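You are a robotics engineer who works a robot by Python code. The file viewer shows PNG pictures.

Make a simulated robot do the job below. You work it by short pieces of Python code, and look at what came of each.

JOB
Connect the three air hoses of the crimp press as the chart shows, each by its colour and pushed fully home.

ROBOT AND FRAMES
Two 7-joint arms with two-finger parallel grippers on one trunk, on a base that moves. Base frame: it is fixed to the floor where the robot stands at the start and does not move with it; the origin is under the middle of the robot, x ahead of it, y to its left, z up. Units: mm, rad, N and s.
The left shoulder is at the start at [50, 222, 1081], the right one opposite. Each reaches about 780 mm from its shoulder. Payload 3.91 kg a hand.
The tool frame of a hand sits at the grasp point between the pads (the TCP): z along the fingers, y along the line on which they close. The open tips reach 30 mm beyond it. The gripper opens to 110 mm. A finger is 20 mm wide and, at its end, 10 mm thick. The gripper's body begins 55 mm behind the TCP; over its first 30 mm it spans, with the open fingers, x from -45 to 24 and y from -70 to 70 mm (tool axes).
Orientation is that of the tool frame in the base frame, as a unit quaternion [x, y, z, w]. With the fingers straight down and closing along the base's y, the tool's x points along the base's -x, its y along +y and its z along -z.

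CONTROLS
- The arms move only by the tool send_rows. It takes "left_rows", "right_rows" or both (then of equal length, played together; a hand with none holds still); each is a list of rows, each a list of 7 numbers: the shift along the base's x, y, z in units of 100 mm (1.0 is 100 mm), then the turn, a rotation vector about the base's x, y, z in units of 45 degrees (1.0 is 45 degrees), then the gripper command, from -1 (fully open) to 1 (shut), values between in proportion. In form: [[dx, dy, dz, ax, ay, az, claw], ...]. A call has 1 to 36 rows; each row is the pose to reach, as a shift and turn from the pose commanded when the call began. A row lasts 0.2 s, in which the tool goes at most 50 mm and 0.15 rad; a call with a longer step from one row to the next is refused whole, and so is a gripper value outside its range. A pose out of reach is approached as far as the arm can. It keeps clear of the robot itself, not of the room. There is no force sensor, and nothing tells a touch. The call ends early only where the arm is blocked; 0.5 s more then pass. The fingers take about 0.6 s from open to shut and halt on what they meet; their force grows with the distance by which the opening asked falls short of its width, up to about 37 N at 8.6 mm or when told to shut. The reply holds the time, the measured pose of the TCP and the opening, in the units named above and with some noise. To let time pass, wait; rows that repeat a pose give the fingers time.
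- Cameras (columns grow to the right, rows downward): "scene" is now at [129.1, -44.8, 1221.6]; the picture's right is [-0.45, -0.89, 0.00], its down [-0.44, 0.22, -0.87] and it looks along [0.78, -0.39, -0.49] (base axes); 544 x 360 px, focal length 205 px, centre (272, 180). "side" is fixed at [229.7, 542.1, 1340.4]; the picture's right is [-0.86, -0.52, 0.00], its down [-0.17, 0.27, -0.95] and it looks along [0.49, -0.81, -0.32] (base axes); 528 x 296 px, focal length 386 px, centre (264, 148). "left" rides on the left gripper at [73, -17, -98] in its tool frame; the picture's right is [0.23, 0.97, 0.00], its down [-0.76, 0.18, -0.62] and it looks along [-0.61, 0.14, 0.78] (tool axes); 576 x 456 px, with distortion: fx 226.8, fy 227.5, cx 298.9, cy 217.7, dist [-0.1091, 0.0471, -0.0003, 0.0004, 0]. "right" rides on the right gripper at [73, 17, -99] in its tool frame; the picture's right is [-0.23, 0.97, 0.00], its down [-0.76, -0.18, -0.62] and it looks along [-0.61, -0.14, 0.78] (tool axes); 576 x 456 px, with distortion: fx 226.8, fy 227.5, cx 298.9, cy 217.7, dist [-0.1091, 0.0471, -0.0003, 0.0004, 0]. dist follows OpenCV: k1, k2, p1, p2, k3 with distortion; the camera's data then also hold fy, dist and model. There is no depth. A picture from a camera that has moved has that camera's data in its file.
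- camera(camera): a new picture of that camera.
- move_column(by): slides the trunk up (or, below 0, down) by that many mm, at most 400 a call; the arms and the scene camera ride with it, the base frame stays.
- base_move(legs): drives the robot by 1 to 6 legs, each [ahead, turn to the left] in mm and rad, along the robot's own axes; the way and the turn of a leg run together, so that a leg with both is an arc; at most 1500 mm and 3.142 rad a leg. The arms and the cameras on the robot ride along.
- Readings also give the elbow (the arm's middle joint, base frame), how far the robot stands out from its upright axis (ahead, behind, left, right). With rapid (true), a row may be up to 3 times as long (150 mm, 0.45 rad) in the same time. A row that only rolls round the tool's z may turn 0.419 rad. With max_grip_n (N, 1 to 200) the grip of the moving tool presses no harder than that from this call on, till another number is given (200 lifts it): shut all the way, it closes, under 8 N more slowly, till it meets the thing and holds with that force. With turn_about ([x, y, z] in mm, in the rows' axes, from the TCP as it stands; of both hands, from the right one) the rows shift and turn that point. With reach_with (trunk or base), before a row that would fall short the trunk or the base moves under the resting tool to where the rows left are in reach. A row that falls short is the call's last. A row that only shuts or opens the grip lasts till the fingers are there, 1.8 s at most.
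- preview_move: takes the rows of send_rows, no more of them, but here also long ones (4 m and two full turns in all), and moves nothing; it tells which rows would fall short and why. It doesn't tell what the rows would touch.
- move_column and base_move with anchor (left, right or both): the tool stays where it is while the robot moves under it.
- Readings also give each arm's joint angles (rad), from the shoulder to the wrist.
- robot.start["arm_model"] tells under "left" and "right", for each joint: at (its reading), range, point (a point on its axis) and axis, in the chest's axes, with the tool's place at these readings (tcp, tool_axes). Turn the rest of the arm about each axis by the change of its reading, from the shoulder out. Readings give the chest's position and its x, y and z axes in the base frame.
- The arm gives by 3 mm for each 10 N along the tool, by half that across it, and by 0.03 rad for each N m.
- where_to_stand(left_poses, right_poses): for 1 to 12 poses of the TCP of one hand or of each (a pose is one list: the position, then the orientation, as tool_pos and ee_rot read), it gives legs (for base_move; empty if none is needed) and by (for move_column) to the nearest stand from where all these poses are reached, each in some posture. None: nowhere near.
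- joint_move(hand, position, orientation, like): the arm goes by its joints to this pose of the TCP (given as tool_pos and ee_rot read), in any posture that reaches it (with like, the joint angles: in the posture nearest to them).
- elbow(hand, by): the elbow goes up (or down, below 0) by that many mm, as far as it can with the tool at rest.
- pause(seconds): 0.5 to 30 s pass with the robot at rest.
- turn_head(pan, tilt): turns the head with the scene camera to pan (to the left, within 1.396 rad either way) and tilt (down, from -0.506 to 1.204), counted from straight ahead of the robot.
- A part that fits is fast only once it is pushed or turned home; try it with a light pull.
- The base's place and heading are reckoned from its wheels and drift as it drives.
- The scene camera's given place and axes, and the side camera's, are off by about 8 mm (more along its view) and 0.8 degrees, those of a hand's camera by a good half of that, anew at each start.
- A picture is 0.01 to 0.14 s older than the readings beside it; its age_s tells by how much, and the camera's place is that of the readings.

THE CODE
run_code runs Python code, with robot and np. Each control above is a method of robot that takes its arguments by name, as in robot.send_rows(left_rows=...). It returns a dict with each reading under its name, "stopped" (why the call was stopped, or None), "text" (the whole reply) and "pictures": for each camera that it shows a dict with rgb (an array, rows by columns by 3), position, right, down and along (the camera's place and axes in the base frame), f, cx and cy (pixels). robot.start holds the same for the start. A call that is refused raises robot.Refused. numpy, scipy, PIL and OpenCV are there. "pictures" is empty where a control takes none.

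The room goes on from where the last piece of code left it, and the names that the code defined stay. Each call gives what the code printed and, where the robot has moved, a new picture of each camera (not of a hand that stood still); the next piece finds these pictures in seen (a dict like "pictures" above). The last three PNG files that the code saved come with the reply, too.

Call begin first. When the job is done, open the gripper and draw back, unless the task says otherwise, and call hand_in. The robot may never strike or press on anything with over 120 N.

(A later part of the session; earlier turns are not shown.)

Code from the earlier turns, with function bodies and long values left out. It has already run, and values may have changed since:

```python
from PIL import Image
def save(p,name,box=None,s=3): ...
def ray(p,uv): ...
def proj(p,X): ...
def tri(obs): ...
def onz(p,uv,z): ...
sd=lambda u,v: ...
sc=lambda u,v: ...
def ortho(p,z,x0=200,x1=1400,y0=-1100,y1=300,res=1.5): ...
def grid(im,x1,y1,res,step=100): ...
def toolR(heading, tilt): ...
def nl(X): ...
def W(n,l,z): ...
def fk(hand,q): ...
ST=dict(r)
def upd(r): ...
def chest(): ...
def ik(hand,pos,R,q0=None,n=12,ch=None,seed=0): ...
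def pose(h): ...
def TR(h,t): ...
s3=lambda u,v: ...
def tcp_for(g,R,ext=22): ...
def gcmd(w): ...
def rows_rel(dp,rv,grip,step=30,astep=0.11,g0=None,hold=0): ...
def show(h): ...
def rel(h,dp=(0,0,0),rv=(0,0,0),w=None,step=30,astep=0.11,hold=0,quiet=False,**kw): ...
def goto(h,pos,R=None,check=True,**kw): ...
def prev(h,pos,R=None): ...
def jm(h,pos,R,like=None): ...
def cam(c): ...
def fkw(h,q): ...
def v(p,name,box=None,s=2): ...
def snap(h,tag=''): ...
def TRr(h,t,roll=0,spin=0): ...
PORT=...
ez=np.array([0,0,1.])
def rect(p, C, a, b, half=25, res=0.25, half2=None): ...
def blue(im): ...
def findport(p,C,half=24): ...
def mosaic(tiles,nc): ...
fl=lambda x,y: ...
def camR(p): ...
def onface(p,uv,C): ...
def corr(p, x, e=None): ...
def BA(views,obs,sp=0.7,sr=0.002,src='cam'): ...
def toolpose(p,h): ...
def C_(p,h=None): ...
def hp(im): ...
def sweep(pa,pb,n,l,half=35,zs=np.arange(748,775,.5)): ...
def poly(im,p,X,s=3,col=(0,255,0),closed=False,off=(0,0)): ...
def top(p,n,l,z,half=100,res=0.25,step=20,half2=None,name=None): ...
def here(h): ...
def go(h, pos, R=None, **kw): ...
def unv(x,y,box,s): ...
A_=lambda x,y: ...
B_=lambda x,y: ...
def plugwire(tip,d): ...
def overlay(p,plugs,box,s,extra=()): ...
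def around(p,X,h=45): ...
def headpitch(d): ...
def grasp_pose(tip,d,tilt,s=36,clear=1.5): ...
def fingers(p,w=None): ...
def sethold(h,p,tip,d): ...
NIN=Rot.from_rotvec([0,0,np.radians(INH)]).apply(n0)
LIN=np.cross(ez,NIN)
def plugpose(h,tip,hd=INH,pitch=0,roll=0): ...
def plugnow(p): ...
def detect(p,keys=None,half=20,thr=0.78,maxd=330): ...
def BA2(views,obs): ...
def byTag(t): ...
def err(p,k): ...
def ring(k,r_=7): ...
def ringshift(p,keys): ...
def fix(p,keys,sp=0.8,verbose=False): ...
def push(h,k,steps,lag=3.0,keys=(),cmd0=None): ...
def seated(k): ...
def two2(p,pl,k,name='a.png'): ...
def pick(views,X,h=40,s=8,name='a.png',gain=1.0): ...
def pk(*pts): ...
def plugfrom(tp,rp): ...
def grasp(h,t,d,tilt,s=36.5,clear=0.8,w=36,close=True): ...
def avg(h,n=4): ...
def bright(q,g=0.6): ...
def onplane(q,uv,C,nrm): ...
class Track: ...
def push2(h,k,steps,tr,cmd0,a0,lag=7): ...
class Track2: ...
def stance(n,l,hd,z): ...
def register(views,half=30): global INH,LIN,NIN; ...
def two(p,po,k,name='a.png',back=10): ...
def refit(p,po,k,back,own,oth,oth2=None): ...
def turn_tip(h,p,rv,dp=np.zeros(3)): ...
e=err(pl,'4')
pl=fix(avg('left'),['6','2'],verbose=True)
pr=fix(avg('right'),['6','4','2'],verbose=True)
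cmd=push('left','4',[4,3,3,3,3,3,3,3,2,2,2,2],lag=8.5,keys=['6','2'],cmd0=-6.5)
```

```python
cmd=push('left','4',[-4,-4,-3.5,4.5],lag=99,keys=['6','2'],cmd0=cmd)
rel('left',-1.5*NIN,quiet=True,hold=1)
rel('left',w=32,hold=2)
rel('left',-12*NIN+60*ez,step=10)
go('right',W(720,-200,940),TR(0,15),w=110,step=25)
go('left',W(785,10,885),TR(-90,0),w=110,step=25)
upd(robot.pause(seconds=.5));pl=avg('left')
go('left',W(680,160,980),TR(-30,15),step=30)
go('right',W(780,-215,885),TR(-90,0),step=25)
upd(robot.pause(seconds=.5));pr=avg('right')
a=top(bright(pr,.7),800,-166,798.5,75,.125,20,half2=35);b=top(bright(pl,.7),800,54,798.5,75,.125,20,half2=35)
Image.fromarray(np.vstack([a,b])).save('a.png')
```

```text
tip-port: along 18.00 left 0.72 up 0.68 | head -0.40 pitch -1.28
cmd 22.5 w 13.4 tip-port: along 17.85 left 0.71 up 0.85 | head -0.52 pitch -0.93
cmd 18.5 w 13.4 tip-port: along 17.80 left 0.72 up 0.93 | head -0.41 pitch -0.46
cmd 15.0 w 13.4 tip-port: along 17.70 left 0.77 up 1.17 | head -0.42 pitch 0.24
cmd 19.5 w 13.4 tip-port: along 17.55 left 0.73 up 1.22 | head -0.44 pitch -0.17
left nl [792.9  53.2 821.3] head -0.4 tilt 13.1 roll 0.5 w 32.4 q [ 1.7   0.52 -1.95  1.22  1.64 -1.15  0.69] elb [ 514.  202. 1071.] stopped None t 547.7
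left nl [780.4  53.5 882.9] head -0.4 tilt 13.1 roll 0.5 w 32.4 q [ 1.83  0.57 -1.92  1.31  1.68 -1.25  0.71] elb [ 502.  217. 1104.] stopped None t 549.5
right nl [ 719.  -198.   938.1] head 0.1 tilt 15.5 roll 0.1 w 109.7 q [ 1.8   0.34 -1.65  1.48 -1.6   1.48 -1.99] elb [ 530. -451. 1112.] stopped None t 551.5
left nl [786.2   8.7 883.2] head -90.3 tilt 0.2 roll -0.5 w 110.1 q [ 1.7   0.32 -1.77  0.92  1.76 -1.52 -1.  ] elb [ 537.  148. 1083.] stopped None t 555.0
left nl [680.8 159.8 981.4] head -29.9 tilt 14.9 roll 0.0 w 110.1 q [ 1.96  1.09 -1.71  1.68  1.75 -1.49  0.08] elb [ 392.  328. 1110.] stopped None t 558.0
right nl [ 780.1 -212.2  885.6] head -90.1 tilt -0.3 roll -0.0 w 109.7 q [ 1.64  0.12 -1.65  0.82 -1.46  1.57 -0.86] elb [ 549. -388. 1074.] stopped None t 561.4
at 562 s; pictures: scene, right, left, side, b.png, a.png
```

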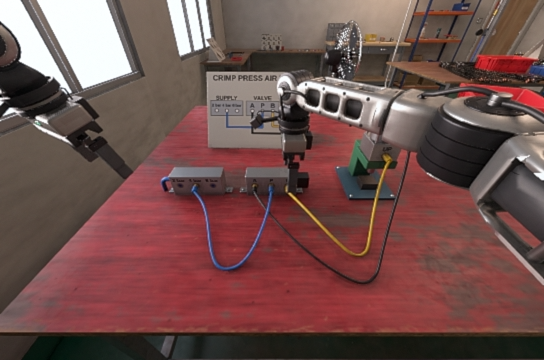

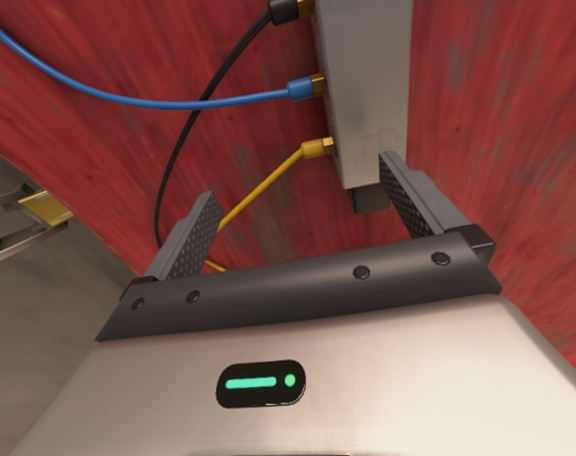

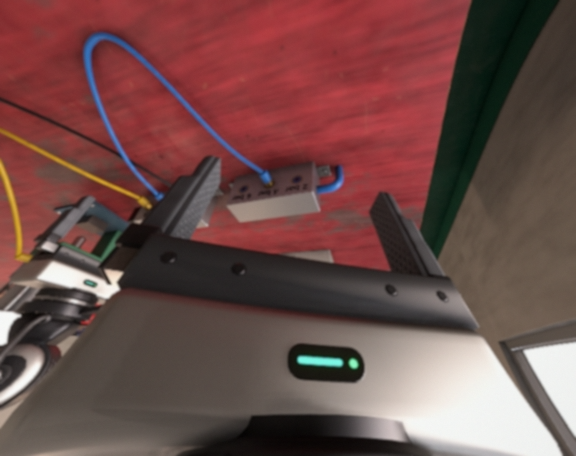

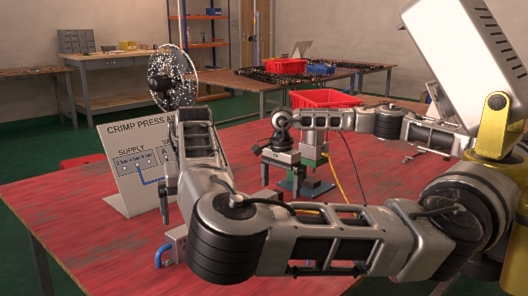

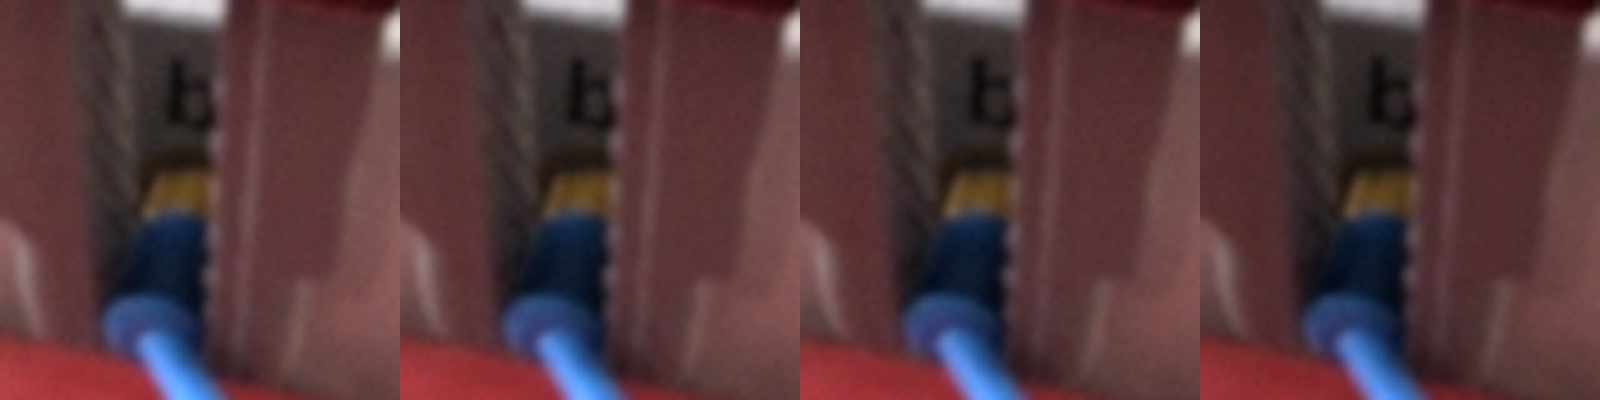

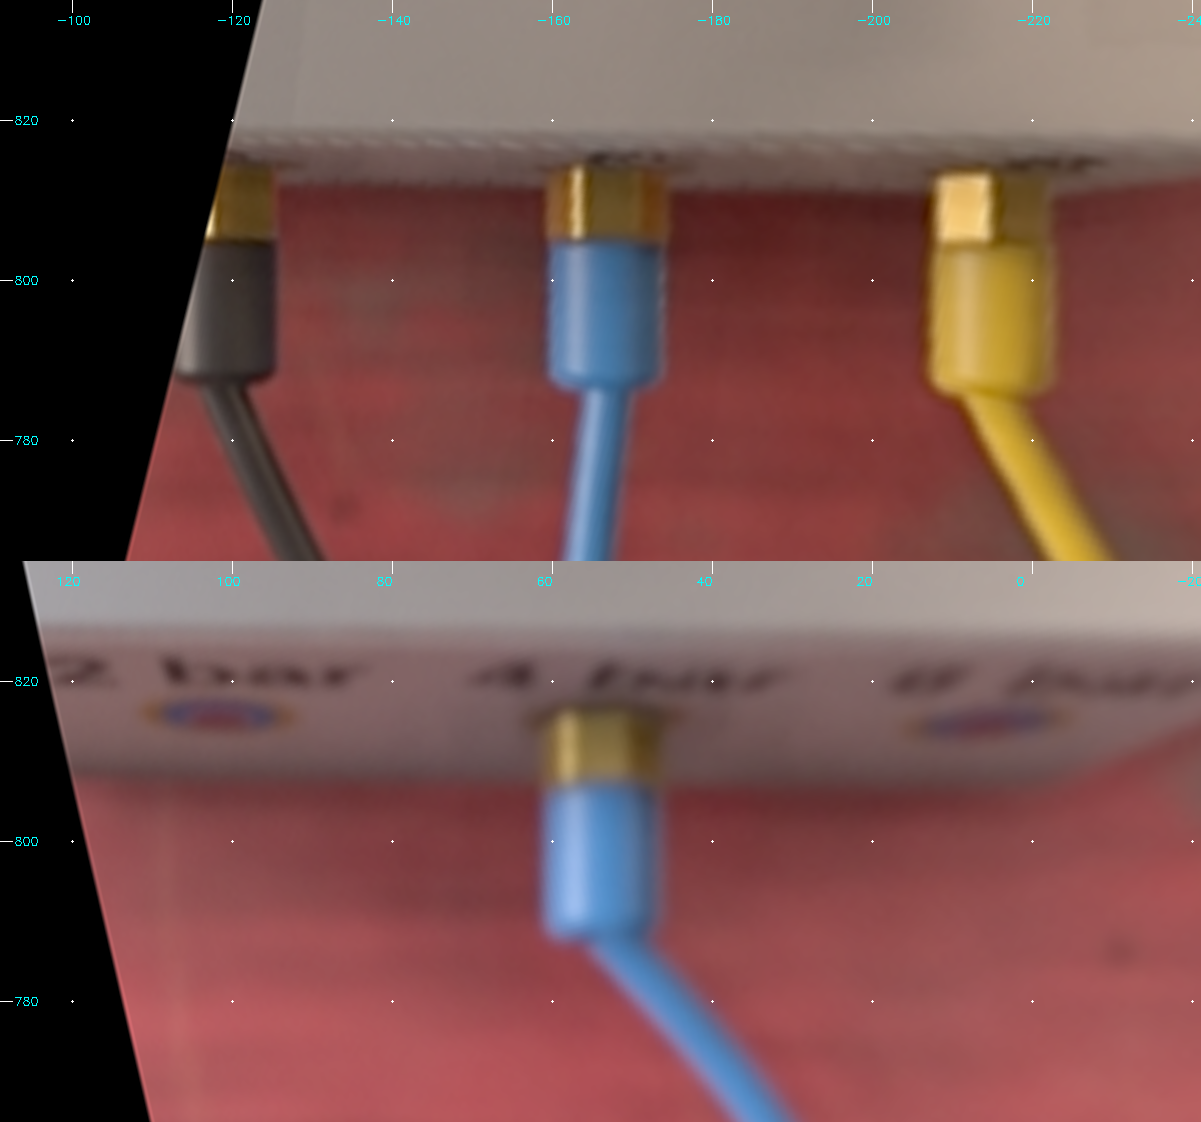

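```python
go('right',W(765,-230,1000),TR(-90,15),step=25)
prev('right',W(770,-325,1025),TR(-90,38))
go('right',W(770,-325,1025),TR(-90,38),step=20)
upd(robot.pause(seconds=.5));pr=bright(avg('right'),.75)
Image.fromarray(np.hstack([rect(pr,PORT[k]-10*NIN,-NIN,-ez,35,.125) for k in('DOWN','UP')])).save('a.png')
```

```text
right nl [ 766.5 -228.8 1001.4] head -89.9 tilt 15.2 roll 0.0 w 109.7 q [ 1.87 -0.02 -1.7   0.68 -1.5   1.88 -0.92] elb [ 535. -350. 1137.] stopped None t 563.4
every row is in reach
right nl [ 770.2 -323.7 1024.9] head -89.9 tilt 37.6 roll -0.3 w 109.7 q [ 1.97  0.04 -2.04  0.77 -1.53  1.95 -1.05] elb [ 530. -365. 1167.] stopped None t 564.7
at 565 s; pictures: scene, right, side, a.png
```

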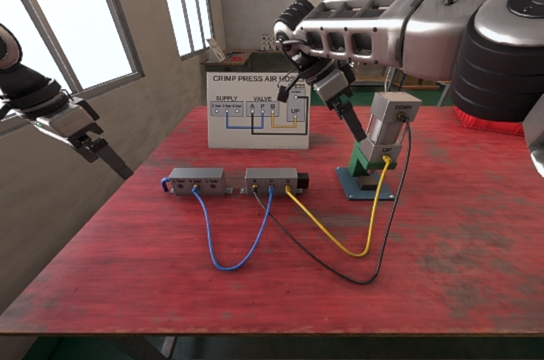

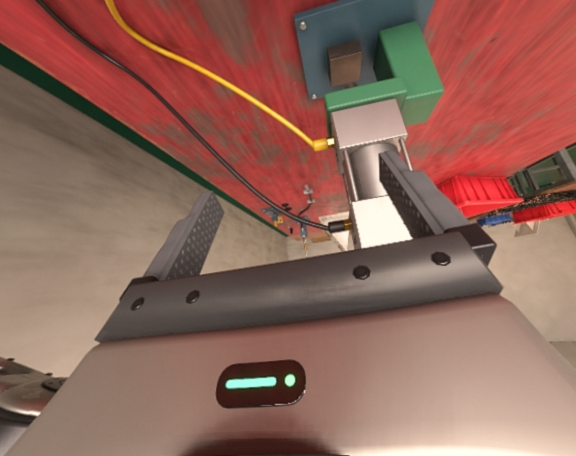

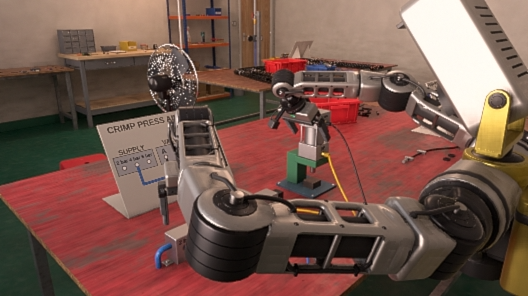

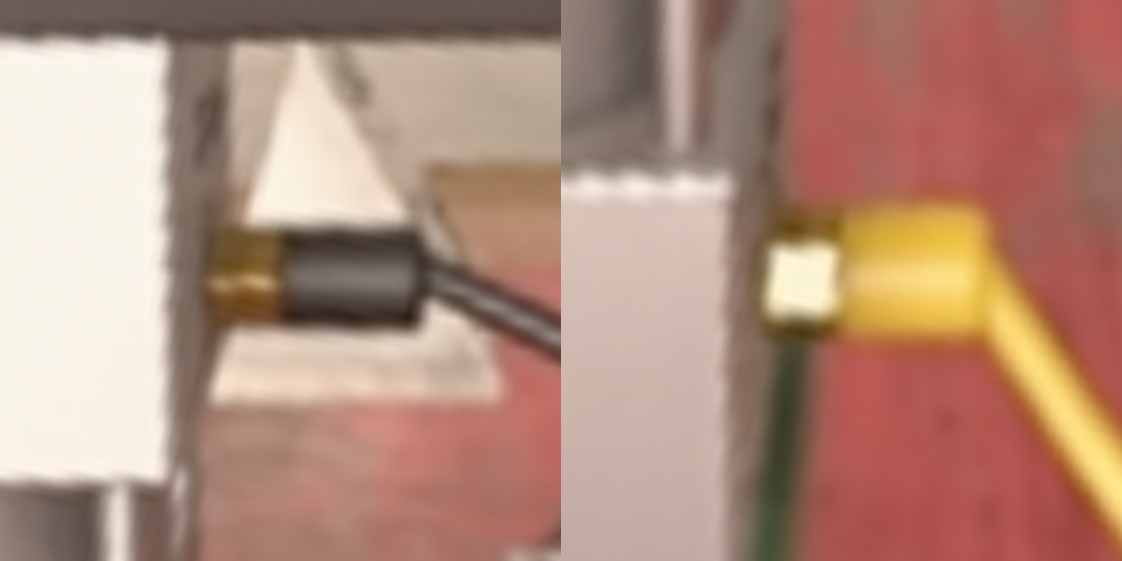

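```python
go('right',W(700,-300,1120),TR(-60,20),step=25)
go('right',W(580,-560,1130),TR(-10,20),step=30)
go('left',W(580,230,1080),TR(-10,15),step=30)
upd(robot.pause(seconds=5))
save(cam('scene'),'a.png',(140,60,440,300),5)
print(ST['left_width'],ST['right_width'])
```

```text
right nl [ 700.7 -299.  1120.6] head -60.0 tilt 20.3 roll 0.2 w 109.7 q [ 2.3   0.31 -1.91  1.23 -1.24  1.83 -1.31] elb [ 470. -443. 1239.] stopped None t 566.9
right nl [ 579.3 -559.1 1130.1] head -10.1 tilt 20.1 roll 0.0 w 109.7 q [ 2.55  1.3  -1.82  1.74 -1.4   1.92 -2.53] elb [ 310. -652. 1130.] stopped None t 569.3
left nl [ 578.8  231.2 1080.3] head -10.2 tilt 14.9 roll 0.1 w 110.1 q [ 2.22  1.34 -1.58  1.82  1.8  -1.88  0.36] elb [ 316.  361. 1106.] stopped None t 570.9
110.1 109.7
at 576 s; pictures: scene, right, left, side, a.png
```

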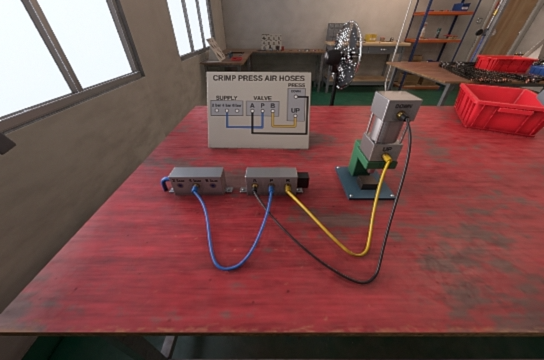

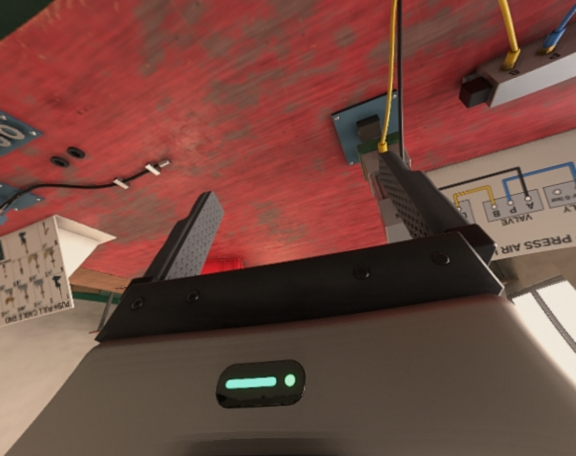

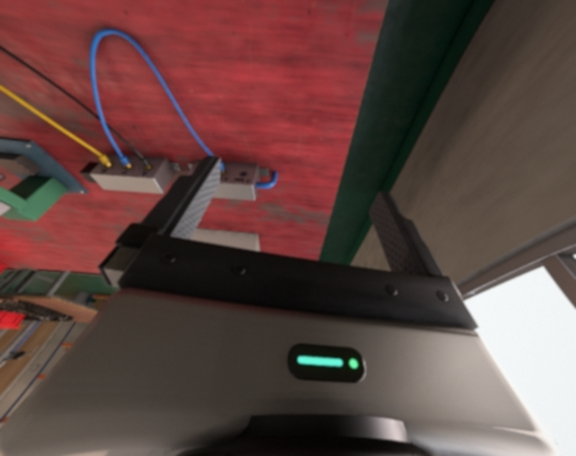

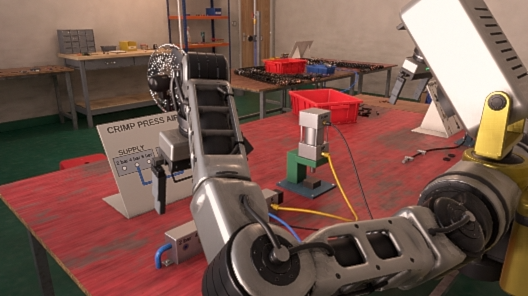

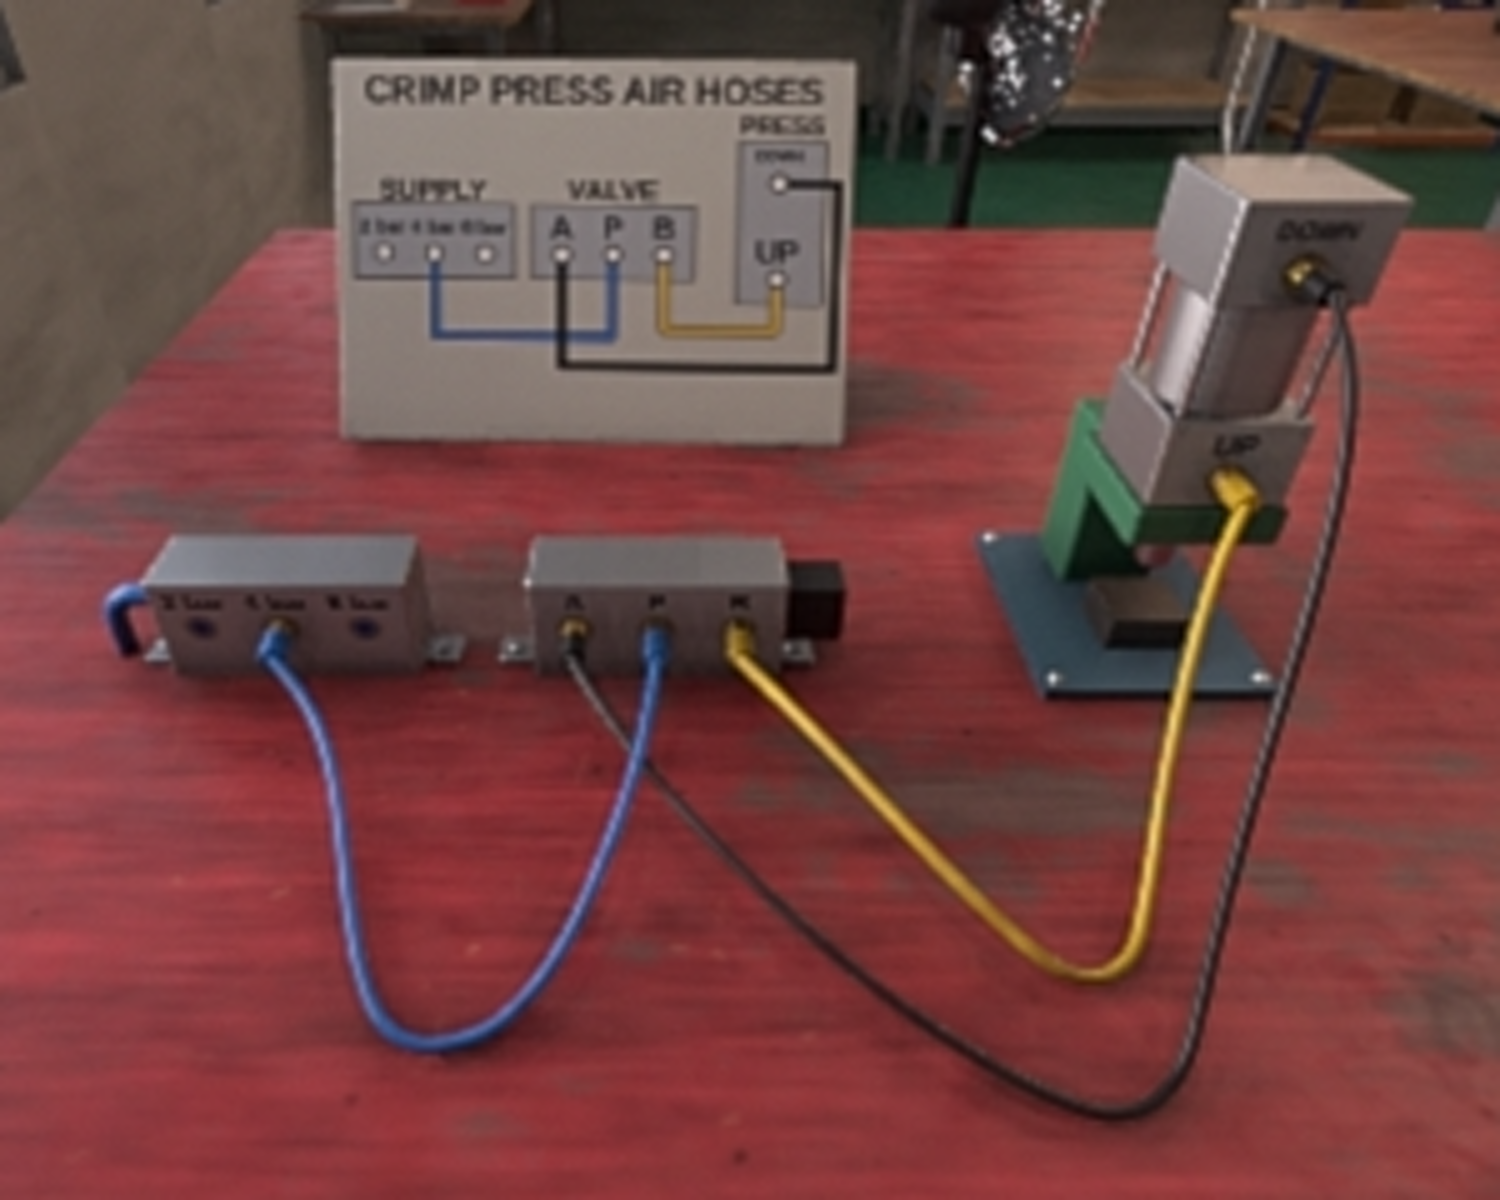

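Request:
hand_in()

```text
Handed in.
```

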